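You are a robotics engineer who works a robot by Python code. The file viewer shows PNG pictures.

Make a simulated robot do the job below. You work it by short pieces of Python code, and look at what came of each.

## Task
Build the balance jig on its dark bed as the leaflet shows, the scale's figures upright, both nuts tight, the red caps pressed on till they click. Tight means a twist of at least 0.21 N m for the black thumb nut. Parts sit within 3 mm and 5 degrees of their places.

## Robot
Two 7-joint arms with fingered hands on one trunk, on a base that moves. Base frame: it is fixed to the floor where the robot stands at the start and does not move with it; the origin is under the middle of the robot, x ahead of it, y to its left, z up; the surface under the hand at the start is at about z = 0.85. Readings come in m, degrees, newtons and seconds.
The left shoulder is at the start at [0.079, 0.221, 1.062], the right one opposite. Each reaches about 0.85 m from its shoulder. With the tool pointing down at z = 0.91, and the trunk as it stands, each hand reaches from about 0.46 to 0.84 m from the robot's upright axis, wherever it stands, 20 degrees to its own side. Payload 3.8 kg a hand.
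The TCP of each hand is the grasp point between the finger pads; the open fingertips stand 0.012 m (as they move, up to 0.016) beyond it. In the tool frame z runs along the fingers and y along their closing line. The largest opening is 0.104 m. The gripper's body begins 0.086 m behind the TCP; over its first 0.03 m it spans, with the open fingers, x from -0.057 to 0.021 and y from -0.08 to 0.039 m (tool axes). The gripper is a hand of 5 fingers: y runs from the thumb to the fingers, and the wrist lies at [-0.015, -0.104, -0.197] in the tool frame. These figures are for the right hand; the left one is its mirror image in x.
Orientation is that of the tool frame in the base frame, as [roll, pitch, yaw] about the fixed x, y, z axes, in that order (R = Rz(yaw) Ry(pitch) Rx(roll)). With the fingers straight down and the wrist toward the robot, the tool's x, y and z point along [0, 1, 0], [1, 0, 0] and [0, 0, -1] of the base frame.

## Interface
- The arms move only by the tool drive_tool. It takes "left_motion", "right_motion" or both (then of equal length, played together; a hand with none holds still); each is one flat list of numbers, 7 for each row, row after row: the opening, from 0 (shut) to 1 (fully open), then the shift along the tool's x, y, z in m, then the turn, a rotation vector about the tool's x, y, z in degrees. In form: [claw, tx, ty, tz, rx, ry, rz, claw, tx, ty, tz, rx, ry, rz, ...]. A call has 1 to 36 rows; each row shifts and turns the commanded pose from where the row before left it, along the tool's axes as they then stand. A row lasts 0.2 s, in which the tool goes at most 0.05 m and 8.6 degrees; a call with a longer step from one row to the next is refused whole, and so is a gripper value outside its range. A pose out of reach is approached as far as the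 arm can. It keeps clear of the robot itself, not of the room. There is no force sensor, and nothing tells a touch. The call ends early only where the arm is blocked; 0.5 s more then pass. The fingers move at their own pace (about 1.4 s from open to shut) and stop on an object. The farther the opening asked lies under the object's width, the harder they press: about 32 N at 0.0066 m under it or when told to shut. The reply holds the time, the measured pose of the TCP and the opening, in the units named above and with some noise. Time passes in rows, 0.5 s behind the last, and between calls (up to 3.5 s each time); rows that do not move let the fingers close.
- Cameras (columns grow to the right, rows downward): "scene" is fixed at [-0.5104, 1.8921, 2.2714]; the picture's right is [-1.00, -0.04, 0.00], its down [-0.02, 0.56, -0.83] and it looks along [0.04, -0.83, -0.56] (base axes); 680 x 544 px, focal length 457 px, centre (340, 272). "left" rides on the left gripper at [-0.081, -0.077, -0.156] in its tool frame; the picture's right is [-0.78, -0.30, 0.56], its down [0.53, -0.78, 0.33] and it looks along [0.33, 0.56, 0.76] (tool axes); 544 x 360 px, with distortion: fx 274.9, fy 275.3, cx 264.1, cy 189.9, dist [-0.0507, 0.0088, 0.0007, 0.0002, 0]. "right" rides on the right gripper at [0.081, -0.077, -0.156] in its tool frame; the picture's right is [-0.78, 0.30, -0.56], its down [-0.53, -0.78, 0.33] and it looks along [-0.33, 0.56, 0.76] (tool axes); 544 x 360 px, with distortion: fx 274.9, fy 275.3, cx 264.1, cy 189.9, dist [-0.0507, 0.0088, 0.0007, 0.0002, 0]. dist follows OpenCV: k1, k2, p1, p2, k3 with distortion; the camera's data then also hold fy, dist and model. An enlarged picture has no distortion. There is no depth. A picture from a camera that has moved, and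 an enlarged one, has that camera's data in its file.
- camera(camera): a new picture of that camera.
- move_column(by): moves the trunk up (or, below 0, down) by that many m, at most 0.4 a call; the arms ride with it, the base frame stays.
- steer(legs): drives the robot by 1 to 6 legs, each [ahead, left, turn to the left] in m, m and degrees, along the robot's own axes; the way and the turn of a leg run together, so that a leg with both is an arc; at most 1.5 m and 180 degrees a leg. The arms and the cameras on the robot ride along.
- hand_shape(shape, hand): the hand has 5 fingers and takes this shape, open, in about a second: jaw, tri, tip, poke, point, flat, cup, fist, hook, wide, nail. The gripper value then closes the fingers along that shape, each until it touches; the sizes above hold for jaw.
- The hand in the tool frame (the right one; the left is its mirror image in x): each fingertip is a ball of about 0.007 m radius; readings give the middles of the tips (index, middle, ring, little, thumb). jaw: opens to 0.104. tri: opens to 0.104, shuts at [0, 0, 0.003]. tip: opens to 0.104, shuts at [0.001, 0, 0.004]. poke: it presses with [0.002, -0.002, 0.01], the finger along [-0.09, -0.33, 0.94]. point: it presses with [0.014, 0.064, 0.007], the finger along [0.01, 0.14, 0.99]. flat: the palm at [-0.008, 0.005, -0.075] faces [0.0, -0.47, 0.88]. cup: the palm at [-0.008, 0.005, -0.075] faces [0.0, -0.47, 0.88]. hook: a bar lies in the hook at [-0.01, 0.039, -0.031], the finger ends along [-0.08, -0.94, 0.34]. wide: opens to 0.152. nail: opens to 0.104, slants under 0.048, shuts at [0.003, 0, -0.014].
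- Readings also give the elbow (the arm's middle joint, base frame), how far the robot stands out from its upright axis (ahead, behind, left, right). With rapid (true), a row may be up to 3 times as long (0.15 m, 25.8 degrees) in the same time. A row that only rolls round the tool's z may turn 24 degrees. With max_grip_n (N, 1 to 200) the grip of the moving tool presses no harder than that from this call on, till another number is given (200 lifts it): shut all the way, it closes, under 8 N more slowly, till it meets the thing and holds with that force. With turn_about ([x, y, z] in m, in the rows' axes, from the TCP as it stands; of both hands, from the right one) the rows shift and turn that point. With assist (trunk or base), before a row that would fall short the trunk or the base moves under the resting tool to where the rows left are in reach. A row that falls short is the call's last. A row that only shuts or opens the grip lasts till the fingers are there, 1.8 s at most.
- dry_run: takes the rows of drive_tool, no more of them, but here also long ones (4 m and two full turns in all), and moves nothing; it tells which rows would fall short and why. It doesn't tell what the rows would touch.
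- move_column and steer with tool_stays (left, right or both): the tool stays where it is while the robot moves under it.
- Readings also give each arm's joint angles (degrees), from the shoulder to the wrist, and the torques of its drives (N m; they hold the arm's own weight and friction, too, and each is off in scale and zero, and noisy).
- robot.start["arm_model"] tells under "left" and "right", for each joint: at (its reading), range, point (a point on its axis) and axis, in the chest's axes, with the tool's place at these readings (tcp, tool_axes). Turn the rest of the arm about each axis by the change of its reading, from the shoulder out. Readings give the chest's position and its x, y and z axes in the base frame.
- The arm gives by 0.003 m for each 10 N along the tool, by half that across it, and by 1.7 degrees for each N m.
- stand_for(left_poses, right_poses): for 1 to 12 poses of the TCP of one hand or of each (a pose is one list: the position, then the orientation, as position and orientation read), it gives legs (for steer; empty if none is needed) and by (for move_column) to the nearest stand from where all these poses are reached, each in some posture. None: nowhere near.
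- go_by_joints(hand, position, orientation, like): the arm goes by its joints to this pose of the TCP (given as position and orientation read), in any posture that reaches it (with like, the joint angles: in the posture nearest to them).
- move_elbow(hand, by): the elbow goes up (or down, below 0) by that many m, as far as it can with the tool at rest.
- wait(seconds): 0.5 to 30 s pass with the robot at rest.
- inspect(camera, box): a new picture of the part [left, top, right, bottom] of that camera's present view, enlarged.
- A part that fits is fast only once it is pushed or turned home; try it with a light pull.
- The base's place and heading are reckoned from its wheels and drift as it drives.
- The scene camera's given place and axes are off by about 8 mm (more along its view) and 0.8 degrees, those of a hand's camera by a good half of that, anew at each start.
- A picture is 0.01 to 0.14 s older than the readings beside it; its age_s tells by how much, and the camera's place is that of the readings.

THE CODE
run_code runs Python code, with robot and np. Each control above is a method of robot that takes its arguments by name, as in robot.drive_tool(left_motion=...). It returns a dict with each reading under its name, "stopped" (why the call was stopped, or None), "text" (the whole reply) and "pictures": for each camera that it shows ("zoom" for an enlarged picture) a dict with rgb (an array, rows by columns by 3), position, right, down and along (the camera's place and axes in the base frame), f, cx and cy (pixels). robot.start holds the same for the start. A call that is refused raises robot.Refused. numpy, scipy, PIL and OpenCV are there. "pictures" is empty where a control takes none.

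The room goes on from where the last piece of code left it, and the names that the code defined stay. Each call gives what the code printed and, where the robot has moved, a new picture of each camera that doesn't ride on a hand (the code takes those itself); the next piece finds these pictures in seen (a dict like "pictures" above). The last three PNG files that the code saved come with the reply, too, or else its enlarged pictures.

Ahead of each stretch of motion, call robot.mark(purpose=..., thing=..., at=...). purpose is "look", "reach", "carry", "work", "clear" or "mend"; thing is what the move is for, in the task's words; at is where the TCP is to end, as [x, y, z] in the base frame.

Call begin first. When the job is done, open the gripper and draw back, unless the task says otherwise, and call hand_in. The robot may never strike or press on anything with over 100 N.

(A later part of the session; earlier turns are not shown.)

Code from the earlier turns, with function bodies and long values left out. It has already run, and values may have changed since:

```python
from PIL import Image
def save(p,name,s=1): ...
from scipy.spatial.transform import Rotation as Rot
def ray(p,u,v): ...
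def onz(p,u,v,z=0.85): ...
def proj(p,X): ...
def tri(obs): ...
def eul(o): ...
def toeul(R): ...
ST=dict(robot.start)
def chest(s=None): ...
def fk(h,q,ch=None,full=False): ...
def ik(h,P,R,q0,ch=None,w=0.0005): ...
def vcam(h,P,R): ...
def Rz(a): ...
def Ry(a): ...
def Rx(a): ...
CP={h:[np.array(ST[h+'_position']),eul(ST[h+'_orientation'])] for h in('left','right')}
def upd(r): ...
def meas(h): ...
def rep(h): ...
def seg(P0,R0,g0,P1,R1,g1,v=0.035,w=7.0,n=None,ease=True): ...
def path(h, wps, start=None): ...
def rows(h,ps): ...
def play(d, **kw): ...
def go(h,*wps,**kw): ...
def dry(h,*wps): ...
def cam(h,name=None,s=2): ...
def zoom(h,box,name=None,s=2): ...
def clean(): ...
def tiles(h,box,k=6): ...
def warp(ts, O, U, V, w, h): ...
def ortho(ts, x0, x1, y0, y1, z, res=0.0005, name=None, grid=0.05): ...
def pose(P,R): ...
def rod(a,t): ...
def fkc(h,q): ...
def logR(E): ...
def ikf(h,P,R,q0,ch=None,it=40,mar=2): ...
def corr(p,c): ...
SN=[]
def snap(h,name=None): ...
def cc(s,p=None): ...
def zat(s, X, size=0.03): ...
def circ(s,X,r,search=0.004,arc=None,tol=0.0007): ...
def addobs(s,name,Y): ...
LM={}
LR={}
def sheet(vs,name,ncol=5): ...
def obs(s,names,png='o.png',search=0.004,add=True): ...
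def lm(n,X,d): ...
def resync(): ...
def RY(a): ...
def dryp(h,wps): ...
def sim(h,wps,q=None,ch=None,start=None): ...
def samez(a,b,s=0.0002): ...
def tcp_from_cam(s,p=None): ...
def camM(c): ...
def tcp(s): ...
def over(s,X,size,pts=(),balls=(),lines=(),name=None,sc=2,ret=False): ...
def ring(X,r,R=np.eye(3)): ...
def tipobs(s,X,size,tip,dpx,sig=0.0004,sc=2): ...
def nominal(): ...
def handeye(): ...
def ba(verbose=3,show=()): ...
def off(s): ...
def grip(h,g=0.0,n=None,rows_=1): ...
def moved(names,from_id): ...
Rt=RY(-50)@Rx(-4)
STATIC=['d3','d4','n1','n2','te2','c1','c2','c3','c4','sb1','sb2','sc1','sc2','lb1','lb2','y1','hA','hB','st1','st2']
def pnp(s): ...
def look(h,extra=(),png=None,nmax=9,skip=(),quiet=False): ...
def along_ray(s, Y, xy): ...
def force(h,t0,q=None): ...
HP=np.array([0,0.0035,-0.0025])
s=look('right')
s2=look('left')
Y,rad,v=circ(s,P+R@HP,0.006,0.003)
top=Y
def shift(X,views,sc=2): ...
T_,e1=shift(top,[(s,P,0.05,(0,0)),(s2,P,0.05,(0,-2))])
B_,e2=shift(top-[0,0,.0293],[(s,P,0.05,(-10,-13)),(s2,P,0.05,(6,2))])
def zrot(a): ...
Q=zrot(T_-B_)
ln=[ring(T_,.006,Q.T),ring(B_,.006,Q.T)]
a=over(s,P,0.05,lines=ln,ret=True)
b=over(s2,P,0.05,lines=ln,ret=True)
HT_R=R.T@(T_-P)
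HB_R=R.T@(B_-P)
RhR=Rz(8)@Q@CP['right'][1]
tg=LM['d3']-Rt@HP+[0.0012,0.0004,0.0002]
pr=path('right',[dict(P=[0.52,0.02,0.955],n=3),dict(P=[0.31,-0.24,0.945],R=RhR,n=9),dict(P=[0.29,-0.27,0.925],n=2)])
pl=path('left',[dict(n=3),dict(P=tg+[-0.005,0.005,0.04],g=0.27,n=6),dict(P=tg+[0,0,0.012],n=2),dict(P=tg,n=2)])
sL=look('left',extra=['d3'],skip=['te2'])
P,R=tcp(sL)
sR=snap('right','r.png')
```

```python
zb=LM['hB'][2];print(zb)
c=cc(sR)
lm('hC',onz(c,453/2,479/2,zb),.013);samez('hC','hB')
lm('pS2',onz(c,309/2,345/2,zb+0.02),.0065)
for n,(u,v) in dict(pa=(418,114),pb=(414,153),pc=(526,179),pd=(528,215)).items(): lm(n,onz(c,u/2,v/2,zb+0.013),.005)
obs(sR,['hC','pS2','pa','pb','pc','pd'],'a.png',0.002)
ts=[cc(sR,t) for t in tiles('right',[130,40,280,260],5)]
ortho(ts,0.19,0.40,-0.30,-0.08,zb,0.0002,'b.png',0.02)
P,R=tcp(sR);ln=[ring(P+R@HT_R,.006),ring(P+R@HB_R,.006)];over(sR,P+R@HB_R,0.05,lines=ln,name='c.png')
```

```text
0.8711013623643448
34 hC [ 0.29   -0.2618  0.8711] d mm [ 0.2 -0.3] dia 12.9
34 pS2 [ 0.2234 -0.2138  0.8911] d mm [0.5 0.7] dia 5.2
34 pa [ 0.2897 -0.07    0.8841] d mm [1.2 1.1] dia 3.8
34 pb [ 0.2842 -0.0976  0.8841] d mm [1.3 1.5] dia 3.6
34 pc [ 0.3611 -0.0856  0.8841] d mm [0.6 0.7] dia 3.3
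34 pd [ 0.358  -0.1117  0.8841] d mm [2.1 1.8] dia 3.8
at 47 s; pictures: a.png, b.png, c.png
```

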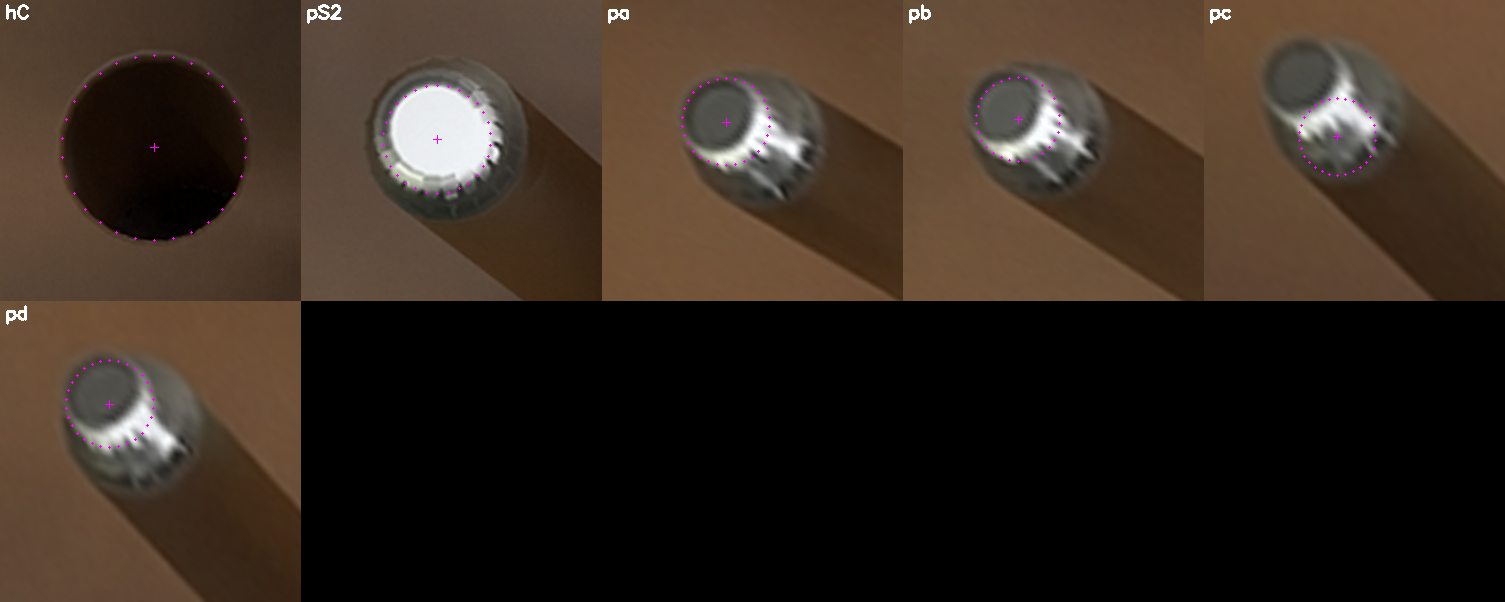

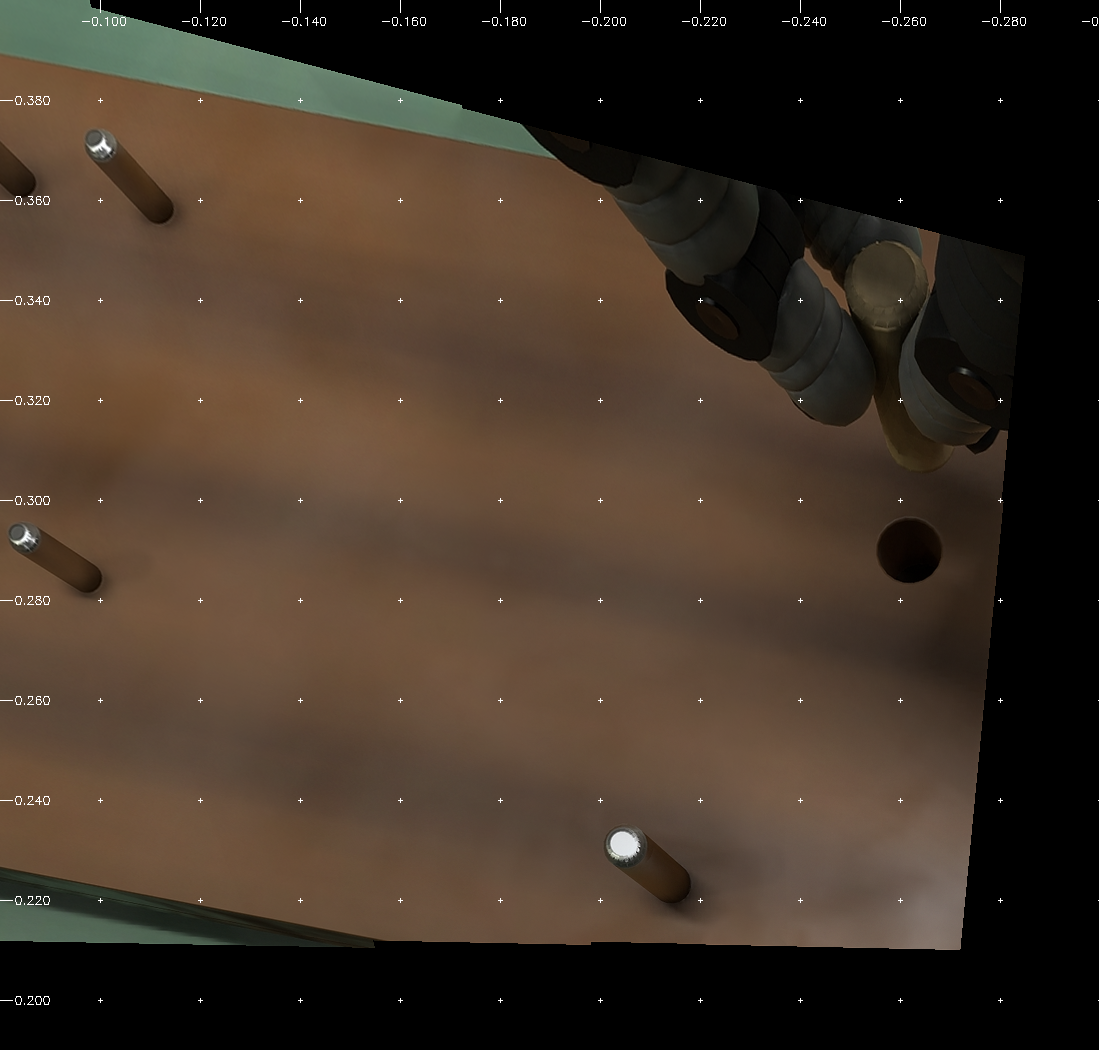

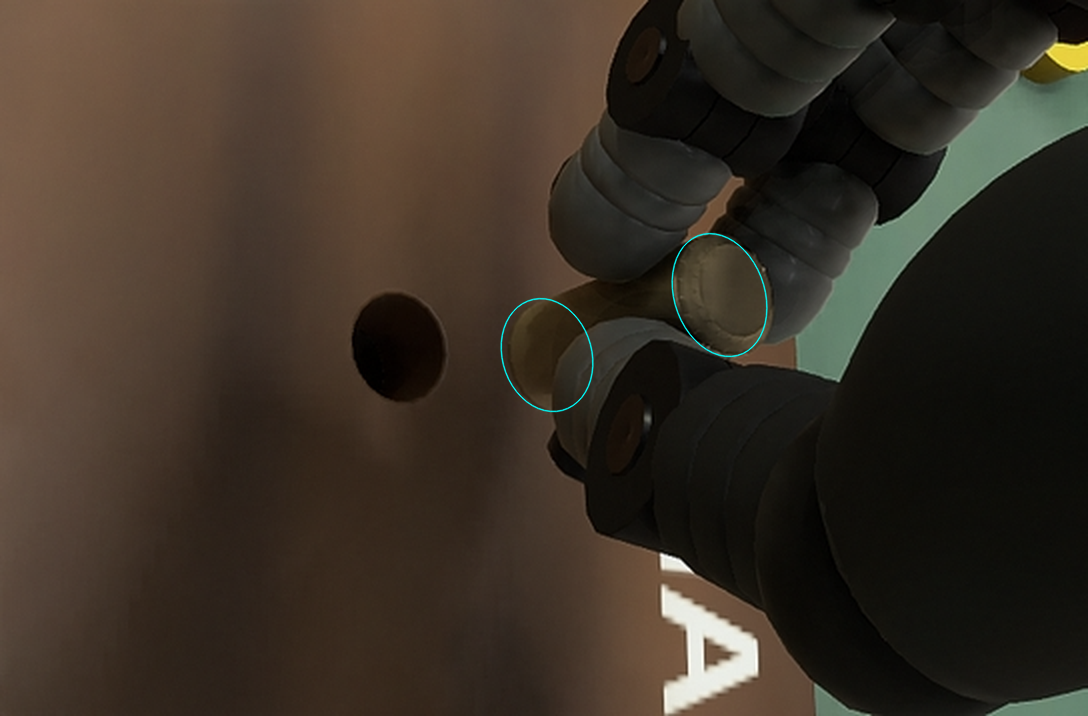

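```python
LR['pS2']=0.0022
for n in('pa','pb','pc','pd'): LR[n]=0.0015
_circ=circ
def circ(s,X,r,search=0.004,arc=None,tol=None): return _circ(s,X,r,search,arc,tol or (0.0002 if r<0.003 else 0.0005))
o=obs(sR,['hC','pS2','pa','pb','pc','pd'],'a.png',0.003)
for n in o: LM[n]=o[n]
for n in('pb','pc','pd'): samez('pa',n)
STATIC+=['pS2','pa','pb','pc','pd'];STATIC.remove('d3')
def hshift(s,Ht,C_,size,d,sc=2):
    # shift a held point (tool frame) by a pixel offset, at the same height
    P,R=tcp(s);X=P+R@Ht;c=cc(s,zat(s,C_,size));uv=proj(c,X)[0]+np.array(d)/sc;return R.T@(onz(c,uv[0],uv[1],X[2])-P)
C_=P+R@HB_R;HB_R=hshift(sR,HB_R,C_,0.05,(5,-1));HT_R=hshift(sR,HT_R,C_,0.05,(3,0))
d=LM['hC']+[0,0,0.005]-(P+R@HB_R);print(d)
pr=path('right',[dict(d=d*[1,1,0.6],n=2),dict(d=d*[0,0,0.4],n=2)])
Rl=tcp(sL)[1]
pl=path('left',[dict(d=Rl@[0.0003,-0.0005,0.0005],g=0.16,n=2),dict(g=0.062,n=3),dict(n=1)])
robot.mark(purpose='carry',thing='dowels',at=(CP['right'][0]+d).tolist())
play({'left':pl,'right':pr});print(ST['left_fingertips'])
sR=look('right',png='b.png');P,R=tcp(sR);print('bottom-hole',P+R@HB_R-LM['hC'])
ln=[ring(P+R@HT_R,.006),ring(P+R@HB_R,.006),ring(LM['hC'],.0065)];over(sR,P+R@HB_R,0.04,lines=ln,name='c.png')
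```

```text
34 hC [ 0.29   -0.2618  0.8711] d mm [ 0.2 -0.3] dia 12.9
34 pS2 [ 0.2238 -0.2137  0.8911] d mm [1.  0.8] dia 4.4
34 pa [ 0.29   -0.0696  0.8841] d mm [1.5 1.5] dia 3.1
34 pb [ 0.2846 -0.0972  0.8841] d mm [1.7 1.9] dia 2.6
34 pc [ 0.3614 -0.0855  0.8841] d mm [0.9 0.8] dia 2.9
34 pd [ 0.3562 -0.1129  0.8841] d mm [0.3 0.6] dia 2.9
[ 0.0011  0.007  -0.0249]
left t 49.3 P [0.5879 0.1561 0.8809] o [175.8, 0.0, 40.1] err mm [-0.2 -0.6  0.3] deg [-0.2 -0.1  0.1] w 0.0078 q [61.0, 44.0, -64.0, 80.0, 83.0, -48.0, -25.0]
right t 49.3 P [ 0.2886 -0.2629  0.8996] o [176.2, 4.9, 147.8] err mm [-2.5  0.1 -0.5] deg [-0.1  0.2 -0.2] w 0.0077 q [35.0, 111.0, -67.0, 140.0, 107.0, -17.0, -49.0]
[[-0.0083, 0.0095, 0.0036], [0.0088, 0.0099, 0.0032], [0.0258, -0.008, -0.0617], [0.0359, -0.007, -0.0674], [-0.0007, -0.0101, 0.0019]]
snap 35 right used {'pS2': 0.03, 'pa': 0.03, 'pd': 0.03, 'pc': 0.03} dropped ['pb'] 
   tcp [ 0.2872 -0.2644  0.9   ] -cmd mm [-3.8 -1.4 -0.1] deg [-0.07  0.23 -0.25] -rd [-1.4 -1.5  0.4]
bottom-hole [ 0.0011 -0.0011  0.004 ]
at 49 s; pictures: scene, a.png, b.png, c.png
```

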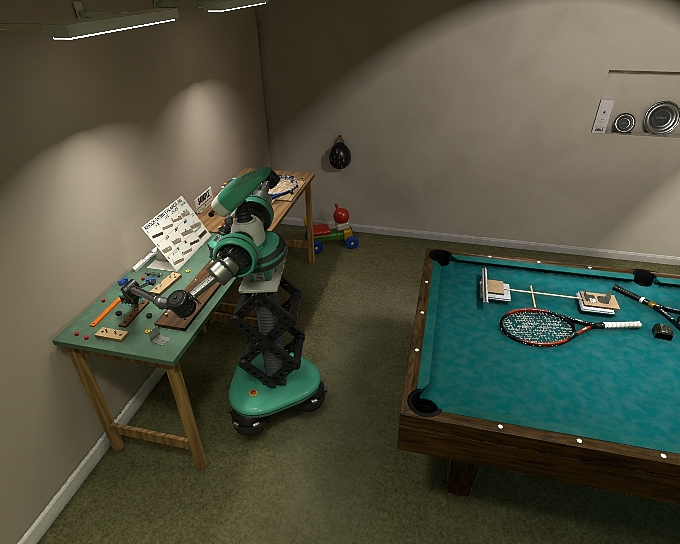

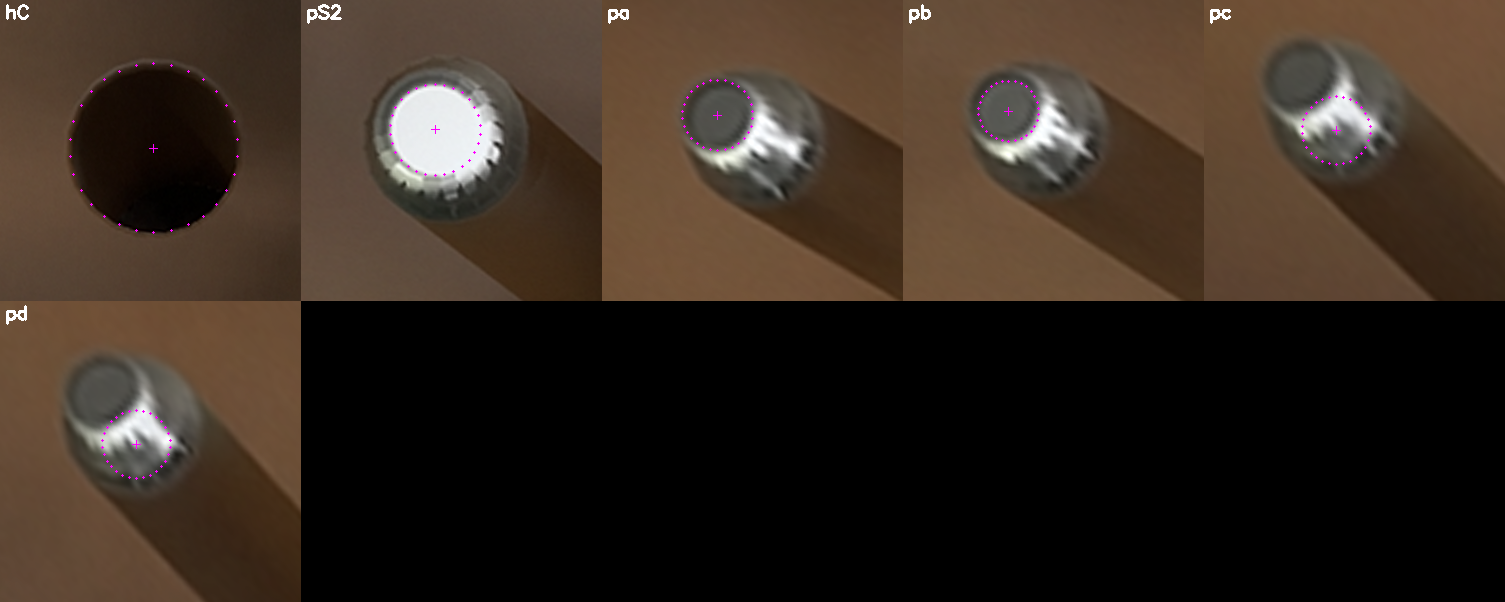

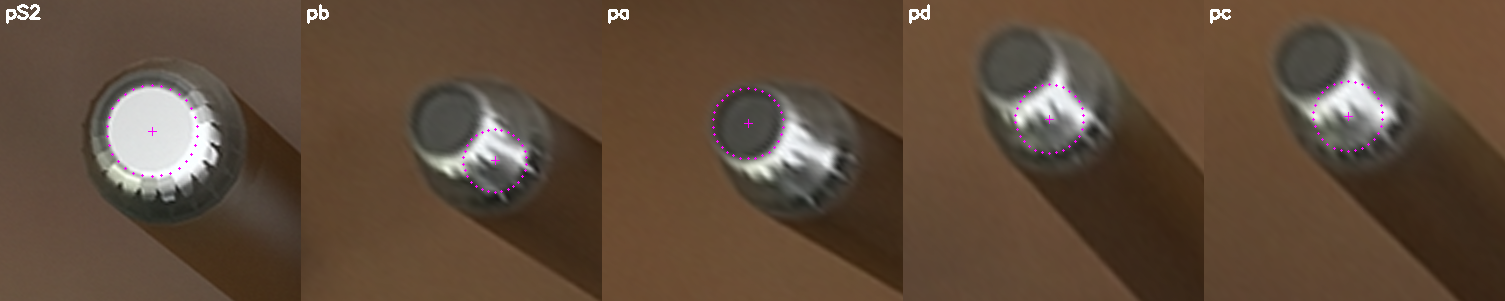

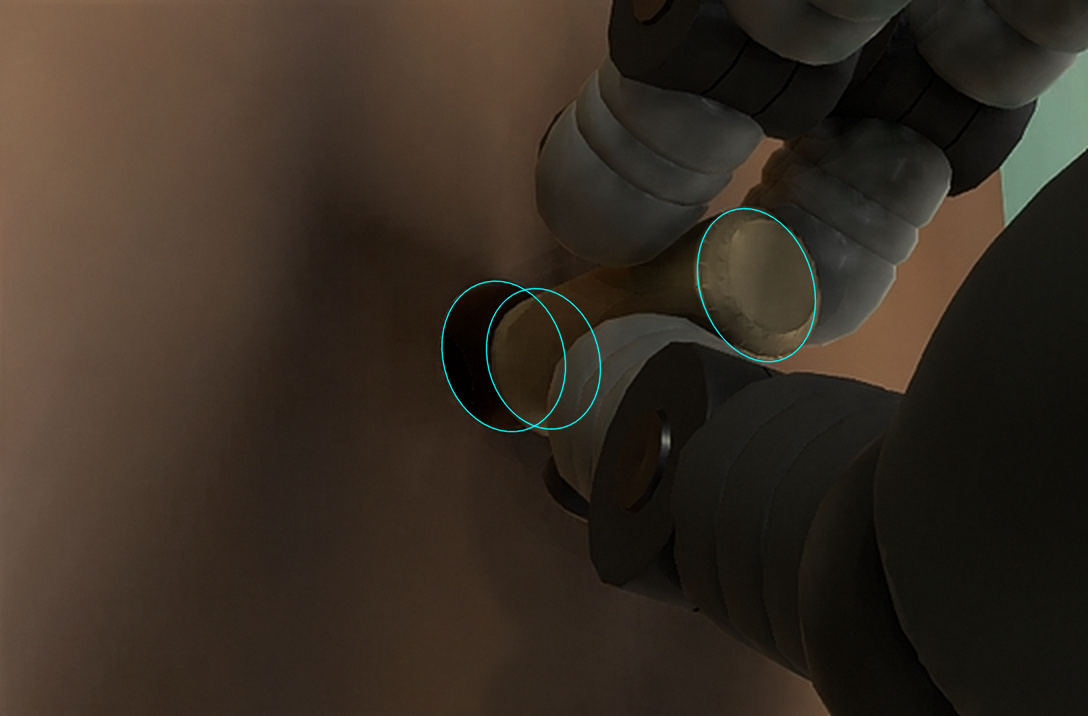

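```python
for n in('pb','pc','pd'):
    STATIC.remove(n)
    for s_ in SN: s_['obs'].pop(n,None)
pnp(sR);P,R=tcp(sR)
HB_R=hshift(sR,HB_R,P+R@HB_R,0.04,(4,8));e=P+R@HB_R-LM['hC'];print(e)
pr=path('right',[dict(d=[-e[0],-e[1],0],n=1),dict(n=1),dict(d=[0,0,-e[2]-0.012],v=0.003)])
pl=path('left',[dict(d=[0,0,0.016],v=0.006),dict(d=[0,0,0.024],v=0.012)])
play({'left':pl,'right':pr});print(ST['left_fingertips'],ST['right_fingertips'])
sR=look('right');P,R=tcp(sR);print('bottom-hole',P+R@HB_R-LM['hC'])
ln=[ring(P+R@HT_R,.006),ring(LM['hC'],.0065)];over(sR,P+R@HB_R,0.04,lines=ln,name='b.png')
sL=look('left',skip=['te2']);P,R=tcp(sL)
Y,rad,v=circ(sL,P+R@[0,0.0035,-0.0022],0.006,0.003);print(R.T@(Y-P));top=Y
ln=[ring(top,.006),ring(top-[0,0,.0285],.006)];over(sL,P,0.04,lines=ln,name='c.png')
```

```text
[ 0.0014 -0.0018  0.0039]
left t 51.4 P [0.5877 0.1581 0.9218] o [175.8, -0.1, 40.1] err mm [-0.4  1.4  1.2] deg [-0.1 -0.2  0.1] w 0.0085 q [63.0, 46.0, -62.0, 84.0, 83.0, -53.0, -22.0]
right t 51.4 P [ 0.287  -0.2615  0.8854] o [176.1, 4.9, 148.2] err mm [-2.6 -0.2  1.2] deg [-0.   0.2  0.2] w 0.0078 q [32.0, 108.0, -67.0, 139.0, 103.0, -15.0, -48.0]
[[-0.009, 0.009, 0.0038], [0.0094, 0.0095, 0.0032], [0.0249, -0.0058, -0.0612], [0.0359, -0.007, -0.0674], [-0.0007, -0.0101, 0.0019]] [[0.0086, 0.0081, 0.0048], [-0.0089, 0.0113, 0.0031], [-0.0251, -0.0043, -0.0644], [-0.0371, -0.005, -0.0703], [-0.0006, -0.0093, 0.0019]]
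snap 36 right used {'pS2': 0.03, 'pa': 0.01} dropped [] 
   tcp [ 0.2861 -0.263   0.8852] -cmd mm [-3.6 -1.7  1. ] deg [-0.06  0.21  0.19] -rd [-0.9 -1.5 -0.2]
bottom-hole [ 0.0003 -0.0003 -0.0108]
snap 37 left used {'n1': 0.02, 'lb1': 0.02, 'sc1': 0.03, 'sc2': 0.09, 'c3': 0.05} dropped [] 
   tcp [0.5873 0.1574 0.9219] -cmd mm [-0.8  0.7  1.3] deg [-0.11 -0.2   0.13] -rd [-0.4 -0.7  0.1]
[ 0.0006  0.0026 -0.0023]
at 51 s; pictures: scene, b.png, c.png
```

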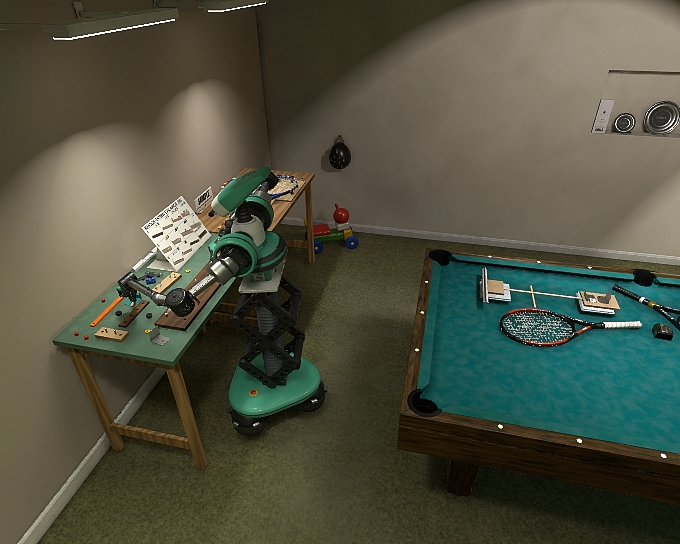

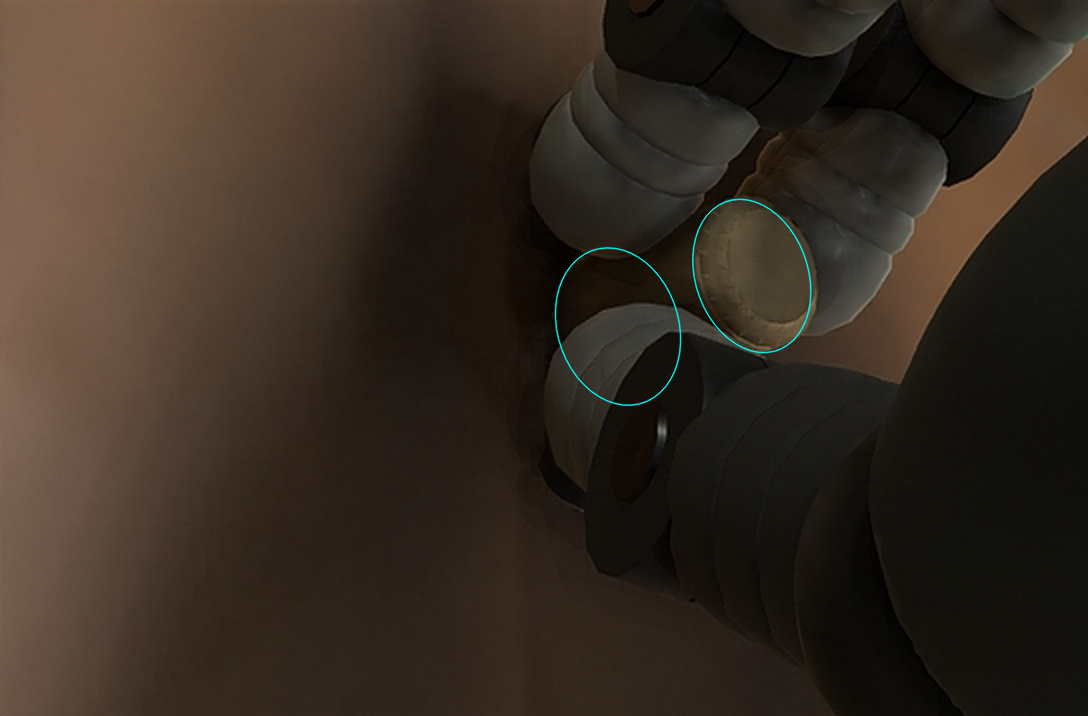

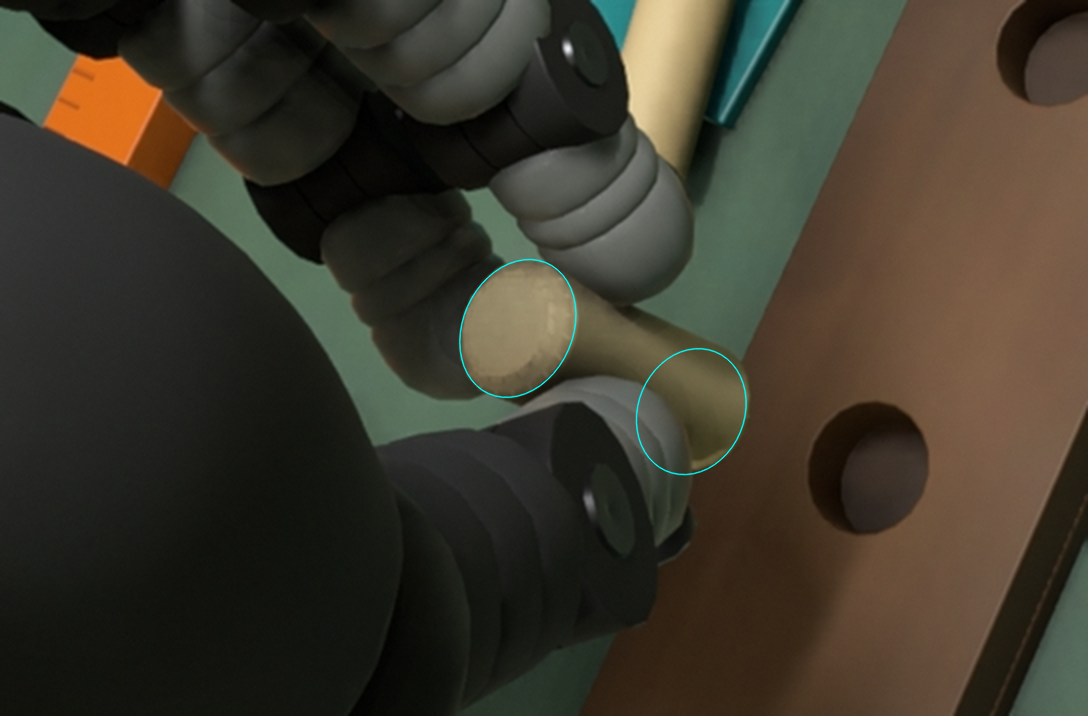

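```python
HT_L=R.T@(top-P);HB_L=hshift(sL,R.T@(top-[0,0,.0285]-P),P,0.04,(4,-7))
Q=zrot(R@(HT_L-HB_L));RhL=Rz(-5)@Q@CP['left'][1]
tgt=LM['hB']+[0,0,0.0055]-RhL@HB_L+[0.001,0,-0.0003]
pl=path('left',[dict(P=tgt+[0.03,-0.008,0.025],R=RhL,n=8),dict(P=tgt+[0,0,0.008],n=2),dict(P=tgt,n=2)])
pr=path('right',[dict(d=[0,0,-0.003],n=1),dict(n=1),dict(g=0.24,n=2),dict(n=1),dict(d=[0.003,0,0.03],n=2),dict(P=[0.40,-0.19,0.99],R=RY(50),n=5)])
dryp('left',[(p,r) for p,r,g in pl])
robot.mark(purpose='carry',thing='dowels',at=tgt.tolist())
play({'left':pl,'right':pr});print(ST['left_fingertips'])
lm('dA',[*LM['hA'][:2],0.8875],0.012)
sL=look('left',png='a.png',skip=['hB']);P,R=tcp(sL);print('bottom-hole',P+R@HB_L-LM['hB'])
ln=[ring(P+R@HT_L,.006),ring(P+R@HB_L,.006),ring(LM['hB'],.0065)];over(sL,P+R@HB_L,0.04,lines=ln,name='b.png')
save(sL['p'],'l.png',2)
```

```text
left every row is in reach
left 
left t 54.4 P [0.317  0.2348 0.9022] o [176.8, -1.2, 35.0] err mm [-1.4  0.4 -0.2] deg [-0.1  0.   0. ] w 0.0062 q [42.0, 100.0, -68.0, 137.0, 90.0, -26.0, -25.0]
right t 54.4 P [ 0.3977 -0.1908  0.9912] o [-179.8, -0.2, 140.2] err mm [-2.3 -0.8  1.2] deg [-0.   0.3  0.2] w 0.0257 q [41.0, 77.0, -39.0, 130.0, 83.0, -59.0, -3.0]
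[[-0.009, 0.0106, 0.0037], [0.0084, 0.0099, 0.0037], [0.0251, -0.0064, -0.0622], [0.0359, -0.007, -0.0674], [-0.0015, -0.0101, 0.0031]]
snap 38 left used {} dropped [] 
   tcp [0.3167 0.2351 0.9024] -cmd mm [-1.7  0.7  0. ] deg [-0.05  0.11 -0.09] -rd [-0.3  0.3  0.2]
bottom-hole [-0.0007  0.0007  0.0052]
at 54 s; pictures: scene, b.png, l.png
```

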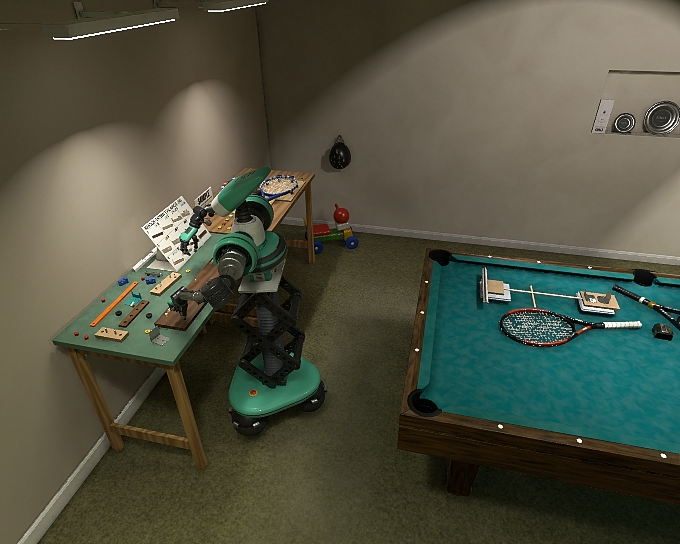

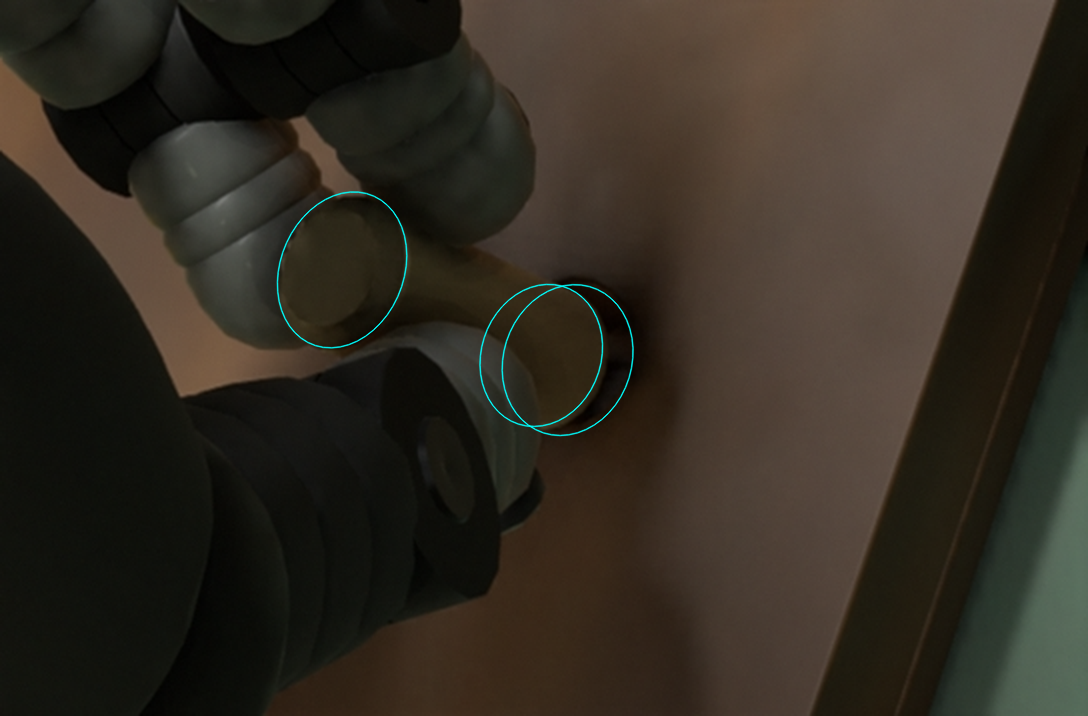

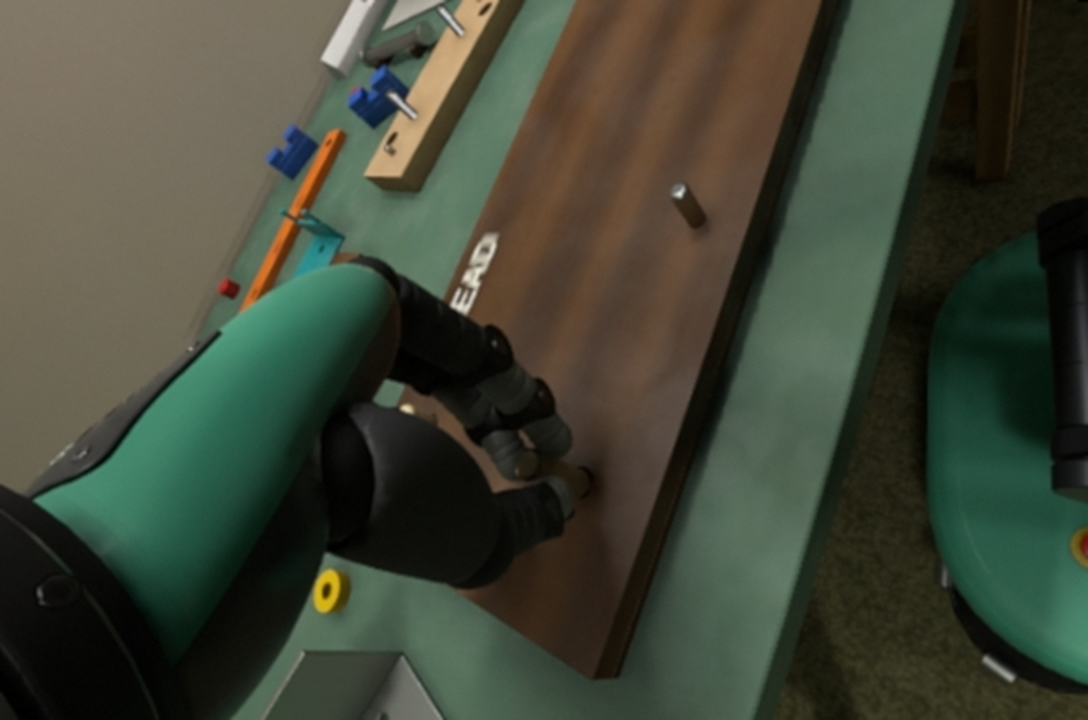

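```python
C_=P+R@HB_L
def wshift(s,X,C_,size,d,sc=2):
    c=cc(s,zat(s,C_,size));uv=proj(c,X)[0]+np.array(d)/sc;return onz(c,uv[0],uv[1],X[2])
hb=wshift(sL,LM['hB'],C_,0.04,(1,-7));bb=wshift(sL,C_,C_,0.04,(4,1));e=bb-hb;print(e)
lm('pS1',onz(cc(sL),679/2,190/2,0.8911),0.0044);samez('pS1','pS2')
addobs(sL,'hB',hb);o=obs(sL,['pS1','y1'],'a.png',0.003);LM['pS1']=o['pS1']
go('left',dict(d=[-e[0],-e[1],0],n=1),dict(n=1),dict(d=[0,0,-e[2]-0.0135],v=0.003));print(ST['left_fingertips'])
STATIC.append('pS1');STATIC.remove('hB')
sL=look('left',extra=['y1']);P,R=tcp(sL);print('bottom-hole',P+R@HB_L-LM['hB'])
ln=[ring(P+R@HT_L,.006),ring(LM['hB'],.0065)];over(sL,P+R@HB_L,0.04,lines=ln,name='b.png')
sR=look('right');save(sR['p'],'r.png',2)
```

```text
[-0.0012  0.0013  0.0052]
38 pS1 [0.288  0.1187 0.8911] d mm [ 0.8 -0.9] dia 4.2
38 y1 [0.4757 0.3074 0.8572] d mm [ 0.7 -0.4] dia 22.1
left t 56.7 P [0.3194 0.2323 0.8846] o [176.9, -1.1, 35.0] err mm [-0.2 -0.7  0.9] deg [-0.   0.2  0. ] w 0.0067 q [41.0, 97.0, -68.0, 135.0, 86.0, -25.0, -23.0]
[[-0.0095, 0.009, 0.0035], [0.0084, 0.0099, 0.0037], [0.0253, -0.0069, -0.0556], [0.036, -0.0081, -0.0625], [-0.0001, -0.0114, 0.0036]]
snap 39 left used {'y1': 0.03, 'pS1': 0.04} dropped [] 
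   tcp [0.3182 0.2334 0.8852] -cmd mm [-1.4  0.4  1.5] deg [-0.04  0.07 -0.03] -rd [-1.2  1.1  0.6]
bottom-hole [ 0.0007 -0.0009 -0.012 ]
snap 40 right used {'pa': 0.1, 'lb2': 0.17, 'lb1': 0.03, 'n2': 0.07} dropped ['te2'] 
   tcp [ 0.3973 -0.1914  0.9895] -cmd mm [-2.7 -1.4 -0.5] deg [0.1  0.15 0.14] -rd [ 0.5  0.5 -0.6]
at 57 s; pictures: scene, a.png, b.png, r.png
```

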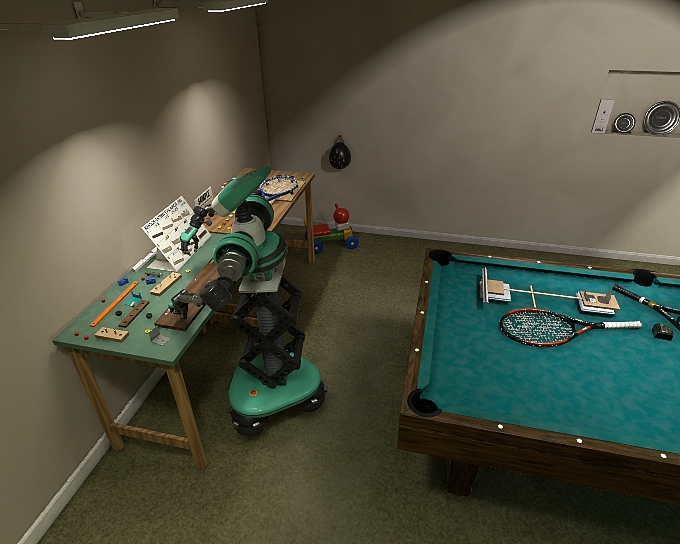

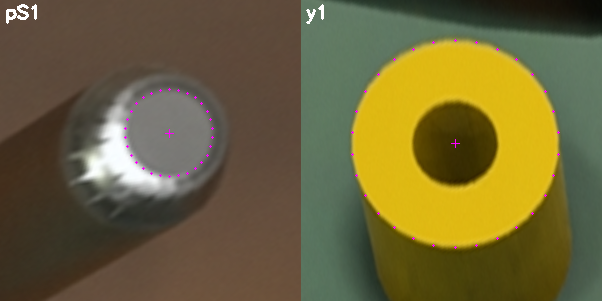

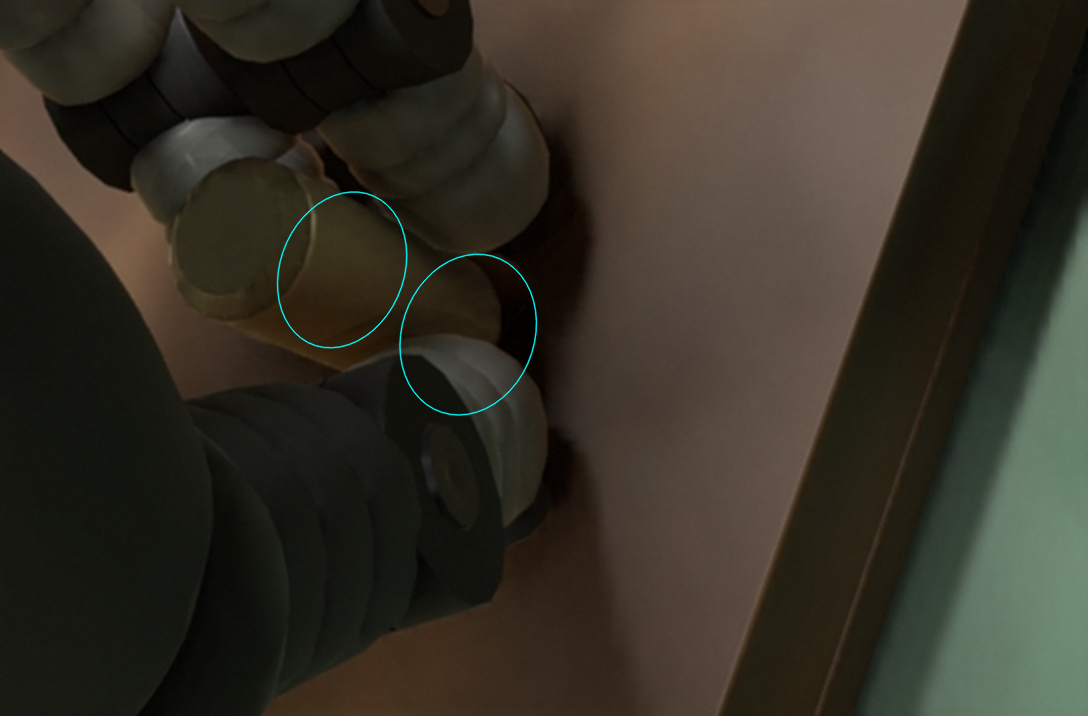

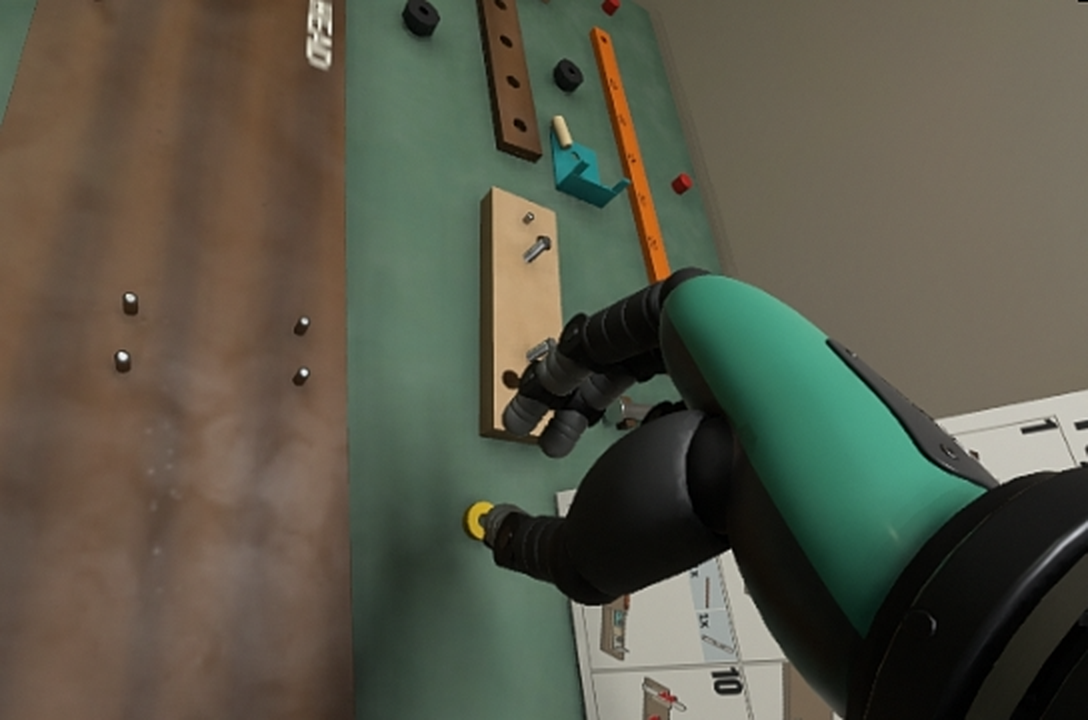

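```python
C_=P+R@HB_L;t=zat(sL,C_,0.04);c=cc(sL,t)
top=onz(c,242/2,238/2,zb+0.0295);Y,rad,v=circ(sL,top,0.006,0.003);top=Y
bot=onz(c,437/2,325/2,zb+0.001);print(top,bot,bot-LM['hB'],top-bot,R.T@(top-P),R.T@(bot-P))
t2=dict(t);t['rgb0']=t['rgb'];t['rgb']=(255*(t['rgb']/255.)**0.55).astype(np.uint8)
im=over(sL,C_,0.04,lines=[ring(top,.006),ring(bot,.006),ring(LM['hB'],.0065)],ret=True,sc=4);t['rgb']=t['rgb0']
Image.fromarray(im[200:1000,250:1300]).save('b.png')
```

```text
[0.3192 0.2327 0.9006] [0.3214 0.2326 0.8721] [ 0.0022 -0.0001  0.001 ] [-0.0022  0.0002  0.0285] [ 0.0008  0.002  -0.0153] [0.0019 0.0018 0.0133]
at 57 s; pictures: b.png
```

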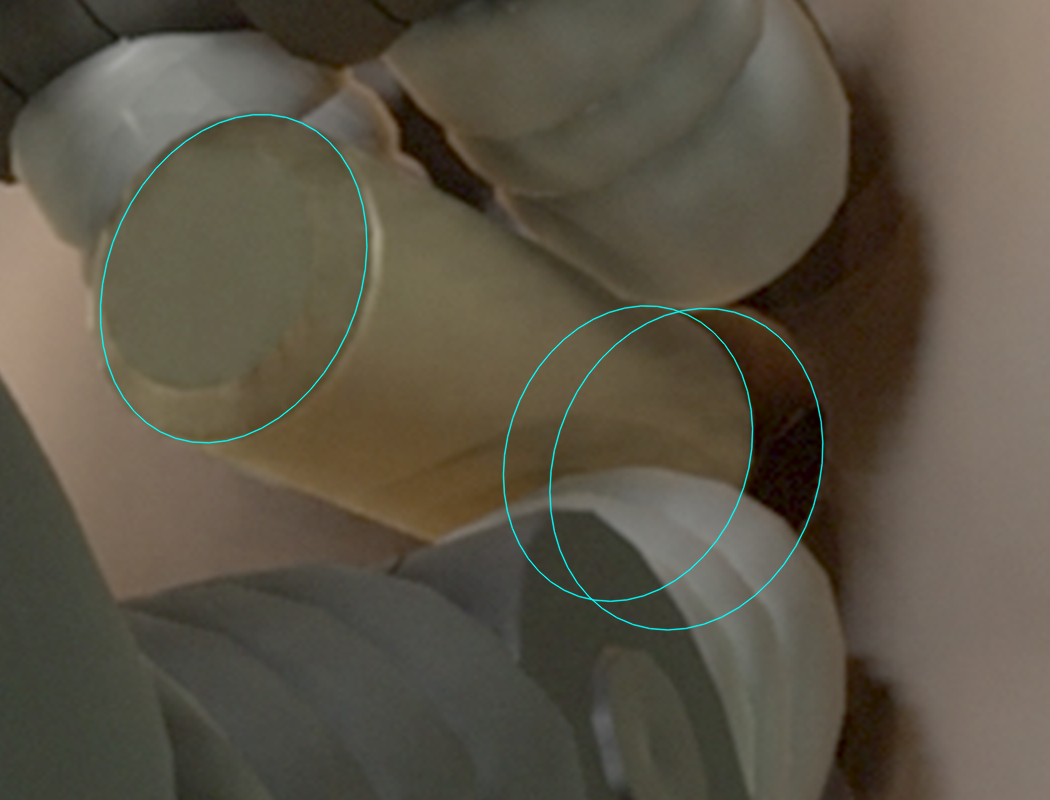

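```python
robot.mark(purpose='mend',thing='dowel',at=[0.317,0.234,0.883])
HT_L=R.T@(top-P);HB_L=R.T@(bot-P)
def place_err(h,s,Hb,X,Rn=None,dz=0.0):
    # command that brings the held point Hb to X+dz, with commanded orientation Rn
    P,R=tcp(s);Rn=CP[h][1] if Rn is None else Rn;Rtrue=Rn@CP[h][1].T@R
    return CP[h][0]+(np.array(X)+[0,0,dz]-Rtrue@Hb-P)
Rn=zrot(top-bot)@CP['left'][1]
Pn=place_err('left',sL,HB_L,LM['hB'],Rn,0.0025);Pn[2]+=0.0015;print(Pn-CP['left'][0])
go('left',dict(d=[0,0,0.003],n=1),dict(P=Pn,R=Rn,n=2))
sL=look('left',extra=['y1']);P,R=tcp(sL);print('bottom-hole',P+R@HB_L-LM['hB'])
def bover(s,X,size,name,g=0.55,sc=4,half=0.02,**kw):
    t=zat(s,X,size);r0=t['rgb'];t['rgb']=(255*(r0/255.)**g).astype(np.uint8)
    im=over(s,X,size,ret=True,sc=sc,**kw);t['rgb']=r0;c=cc(s,t);u,v=(proj(c,X)[0]*sc).astype(int);m=int(half*c['f']/((X-c['position'])@c['along'])*sc)
    x0,y0=max(0,u-m),max(0,v-int(m*.75));im=im[y0:v+int(m*.75),x0:u+m]
    if name: Image.fromarray(im).save(name)
    return im
bover(sL,P+R@HB_L*0.5,0.04,'b.png',lines=[ring(P+R@HT_L,.006),ring(P+R@HB_L,.006),ring(LM['hB'],.0065)]);
```

```text
[-0.0012  0.0001  0.0032]
left t 57.8 P [0.3177 0.233  0.8862] o [179.5, 2.1, 35.0] err mm [-0.7 -0.1 -0.7] deg [-0.1 -0.1 -0. ] w 0.0032 q [42.0, 96.0, -67.0, 134.0, 90.0, -31.0, -24.0]
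snap 41 left used {'pS1': 0.01} dropped ['y1'] 
   tcp [0.3181 0.2327 0.8867] -cmd mm [-0.2 -0.4 -0.2] deg [-0.06 -0.05 -0.05] -rd [ 0.4 -0.3  0.5]
bottom-hole [ 0.0012 -0.0008  0.0023]
at 58 s; pictures: scene, b.png
```

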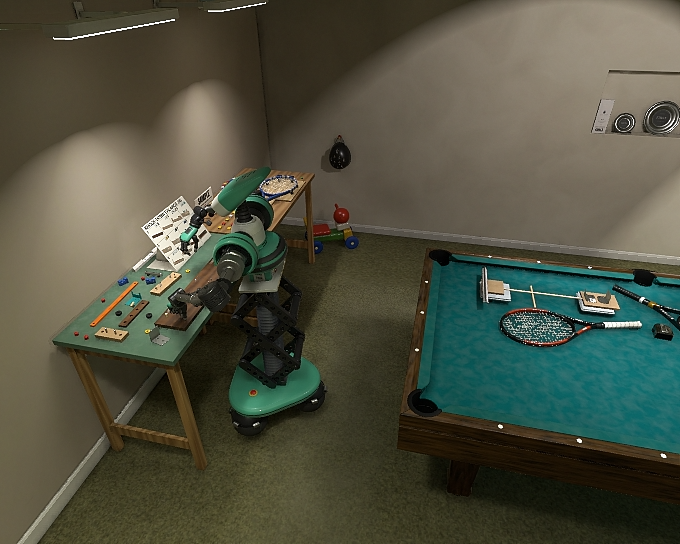

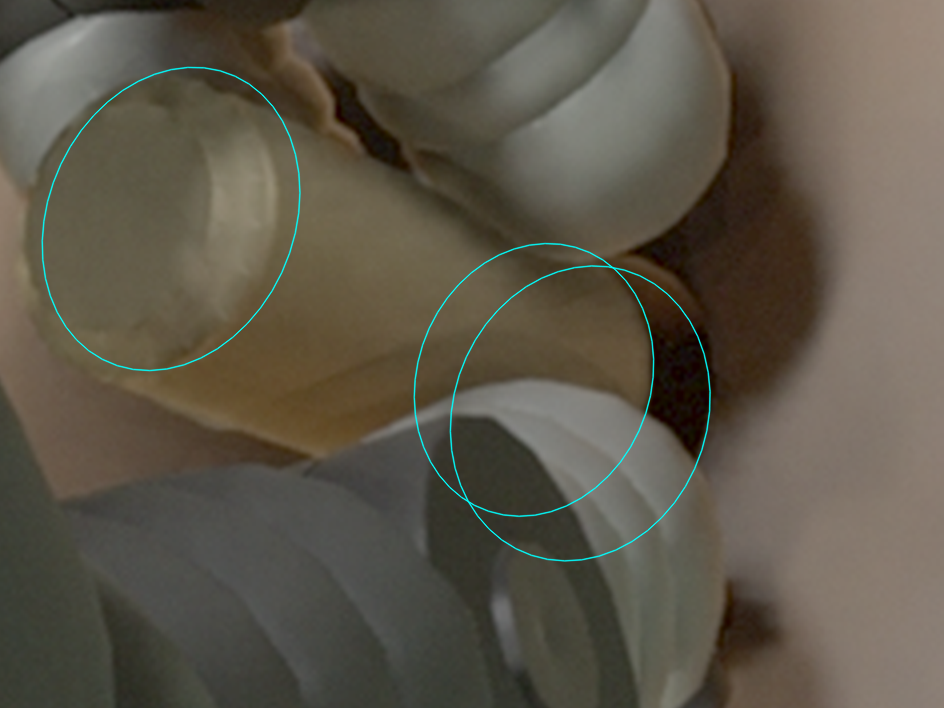

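```python
print(ST['left_fingertips'])
C_=P+R@HB_L*0.5
hb=wshift(sL,LM['hB'],C_,0.04,(3,-12),4);bb=wshift(sL,P+R@HB_L,C_,0.04,(-4,3),4);e=bb-hb;print(e)
HB_L=R.T@(bb-P);HT_L=hshift(sL,HT_L,C_,0.04,(-20,3),4)
go('left',dict(d=[-e[0]-0.0002,-e[1],0],n=1));print(ST['left_fingertips'])
sL=look('left',extra=['y1']);P,R=tcp(sL);print('bottom-hole',P+R@HB_L-LM['hB'])
bover(sL,P+R@HB_L*0.5,0.04,'b.png',lines=[ring(P+R@HT_L,.006),ring(P+R@HB_L,.006),ring(LM['hB'],.0065)]);
```

```text
[[-0.0084, 0.0085, 0.0041], [0.0078, 0.0091, 0.0039], [0.0242, -0.0075, -0.0585], [0.0355, -0.0077, -0.0648], [-0.0001, -0.0114, 0.0036]]
[ 0.0014 -0.0001  0.0023]
left t 58.5 P [0.3165 0.2327 0.8863] o [179.5, 2.1, 35.0] err mm [-0.3 -0.5 -0.6] deg [-0.1 -0.1 -0. ] w 0.004 q [41.0, 96.0, -67.0, 134.0, 90.0, -30.0, -24.0]
[[-0.0084, 0.0085, 0.0041], [0.0078, 0.0091, 0.0039], [0.0249, -0.0067, -0.0576], [0.0361, -0.0082, -0.0645], [-0.0001, -0.0114, 0.0036]]
snap 42 left used {'pS1': 0.01} dropped ['y1'] 
   tcp [0.3162 0.2333 0.8867] -cmd mm [-0.6  0.1 -0.2] deg [-0.11 -0.07 -0.07] -rd [-0.3  0.6  0.4]
bottom-hole [-0.0005 -0.0001  0.0023]
at 58 s; pictures: scene, b.png
```

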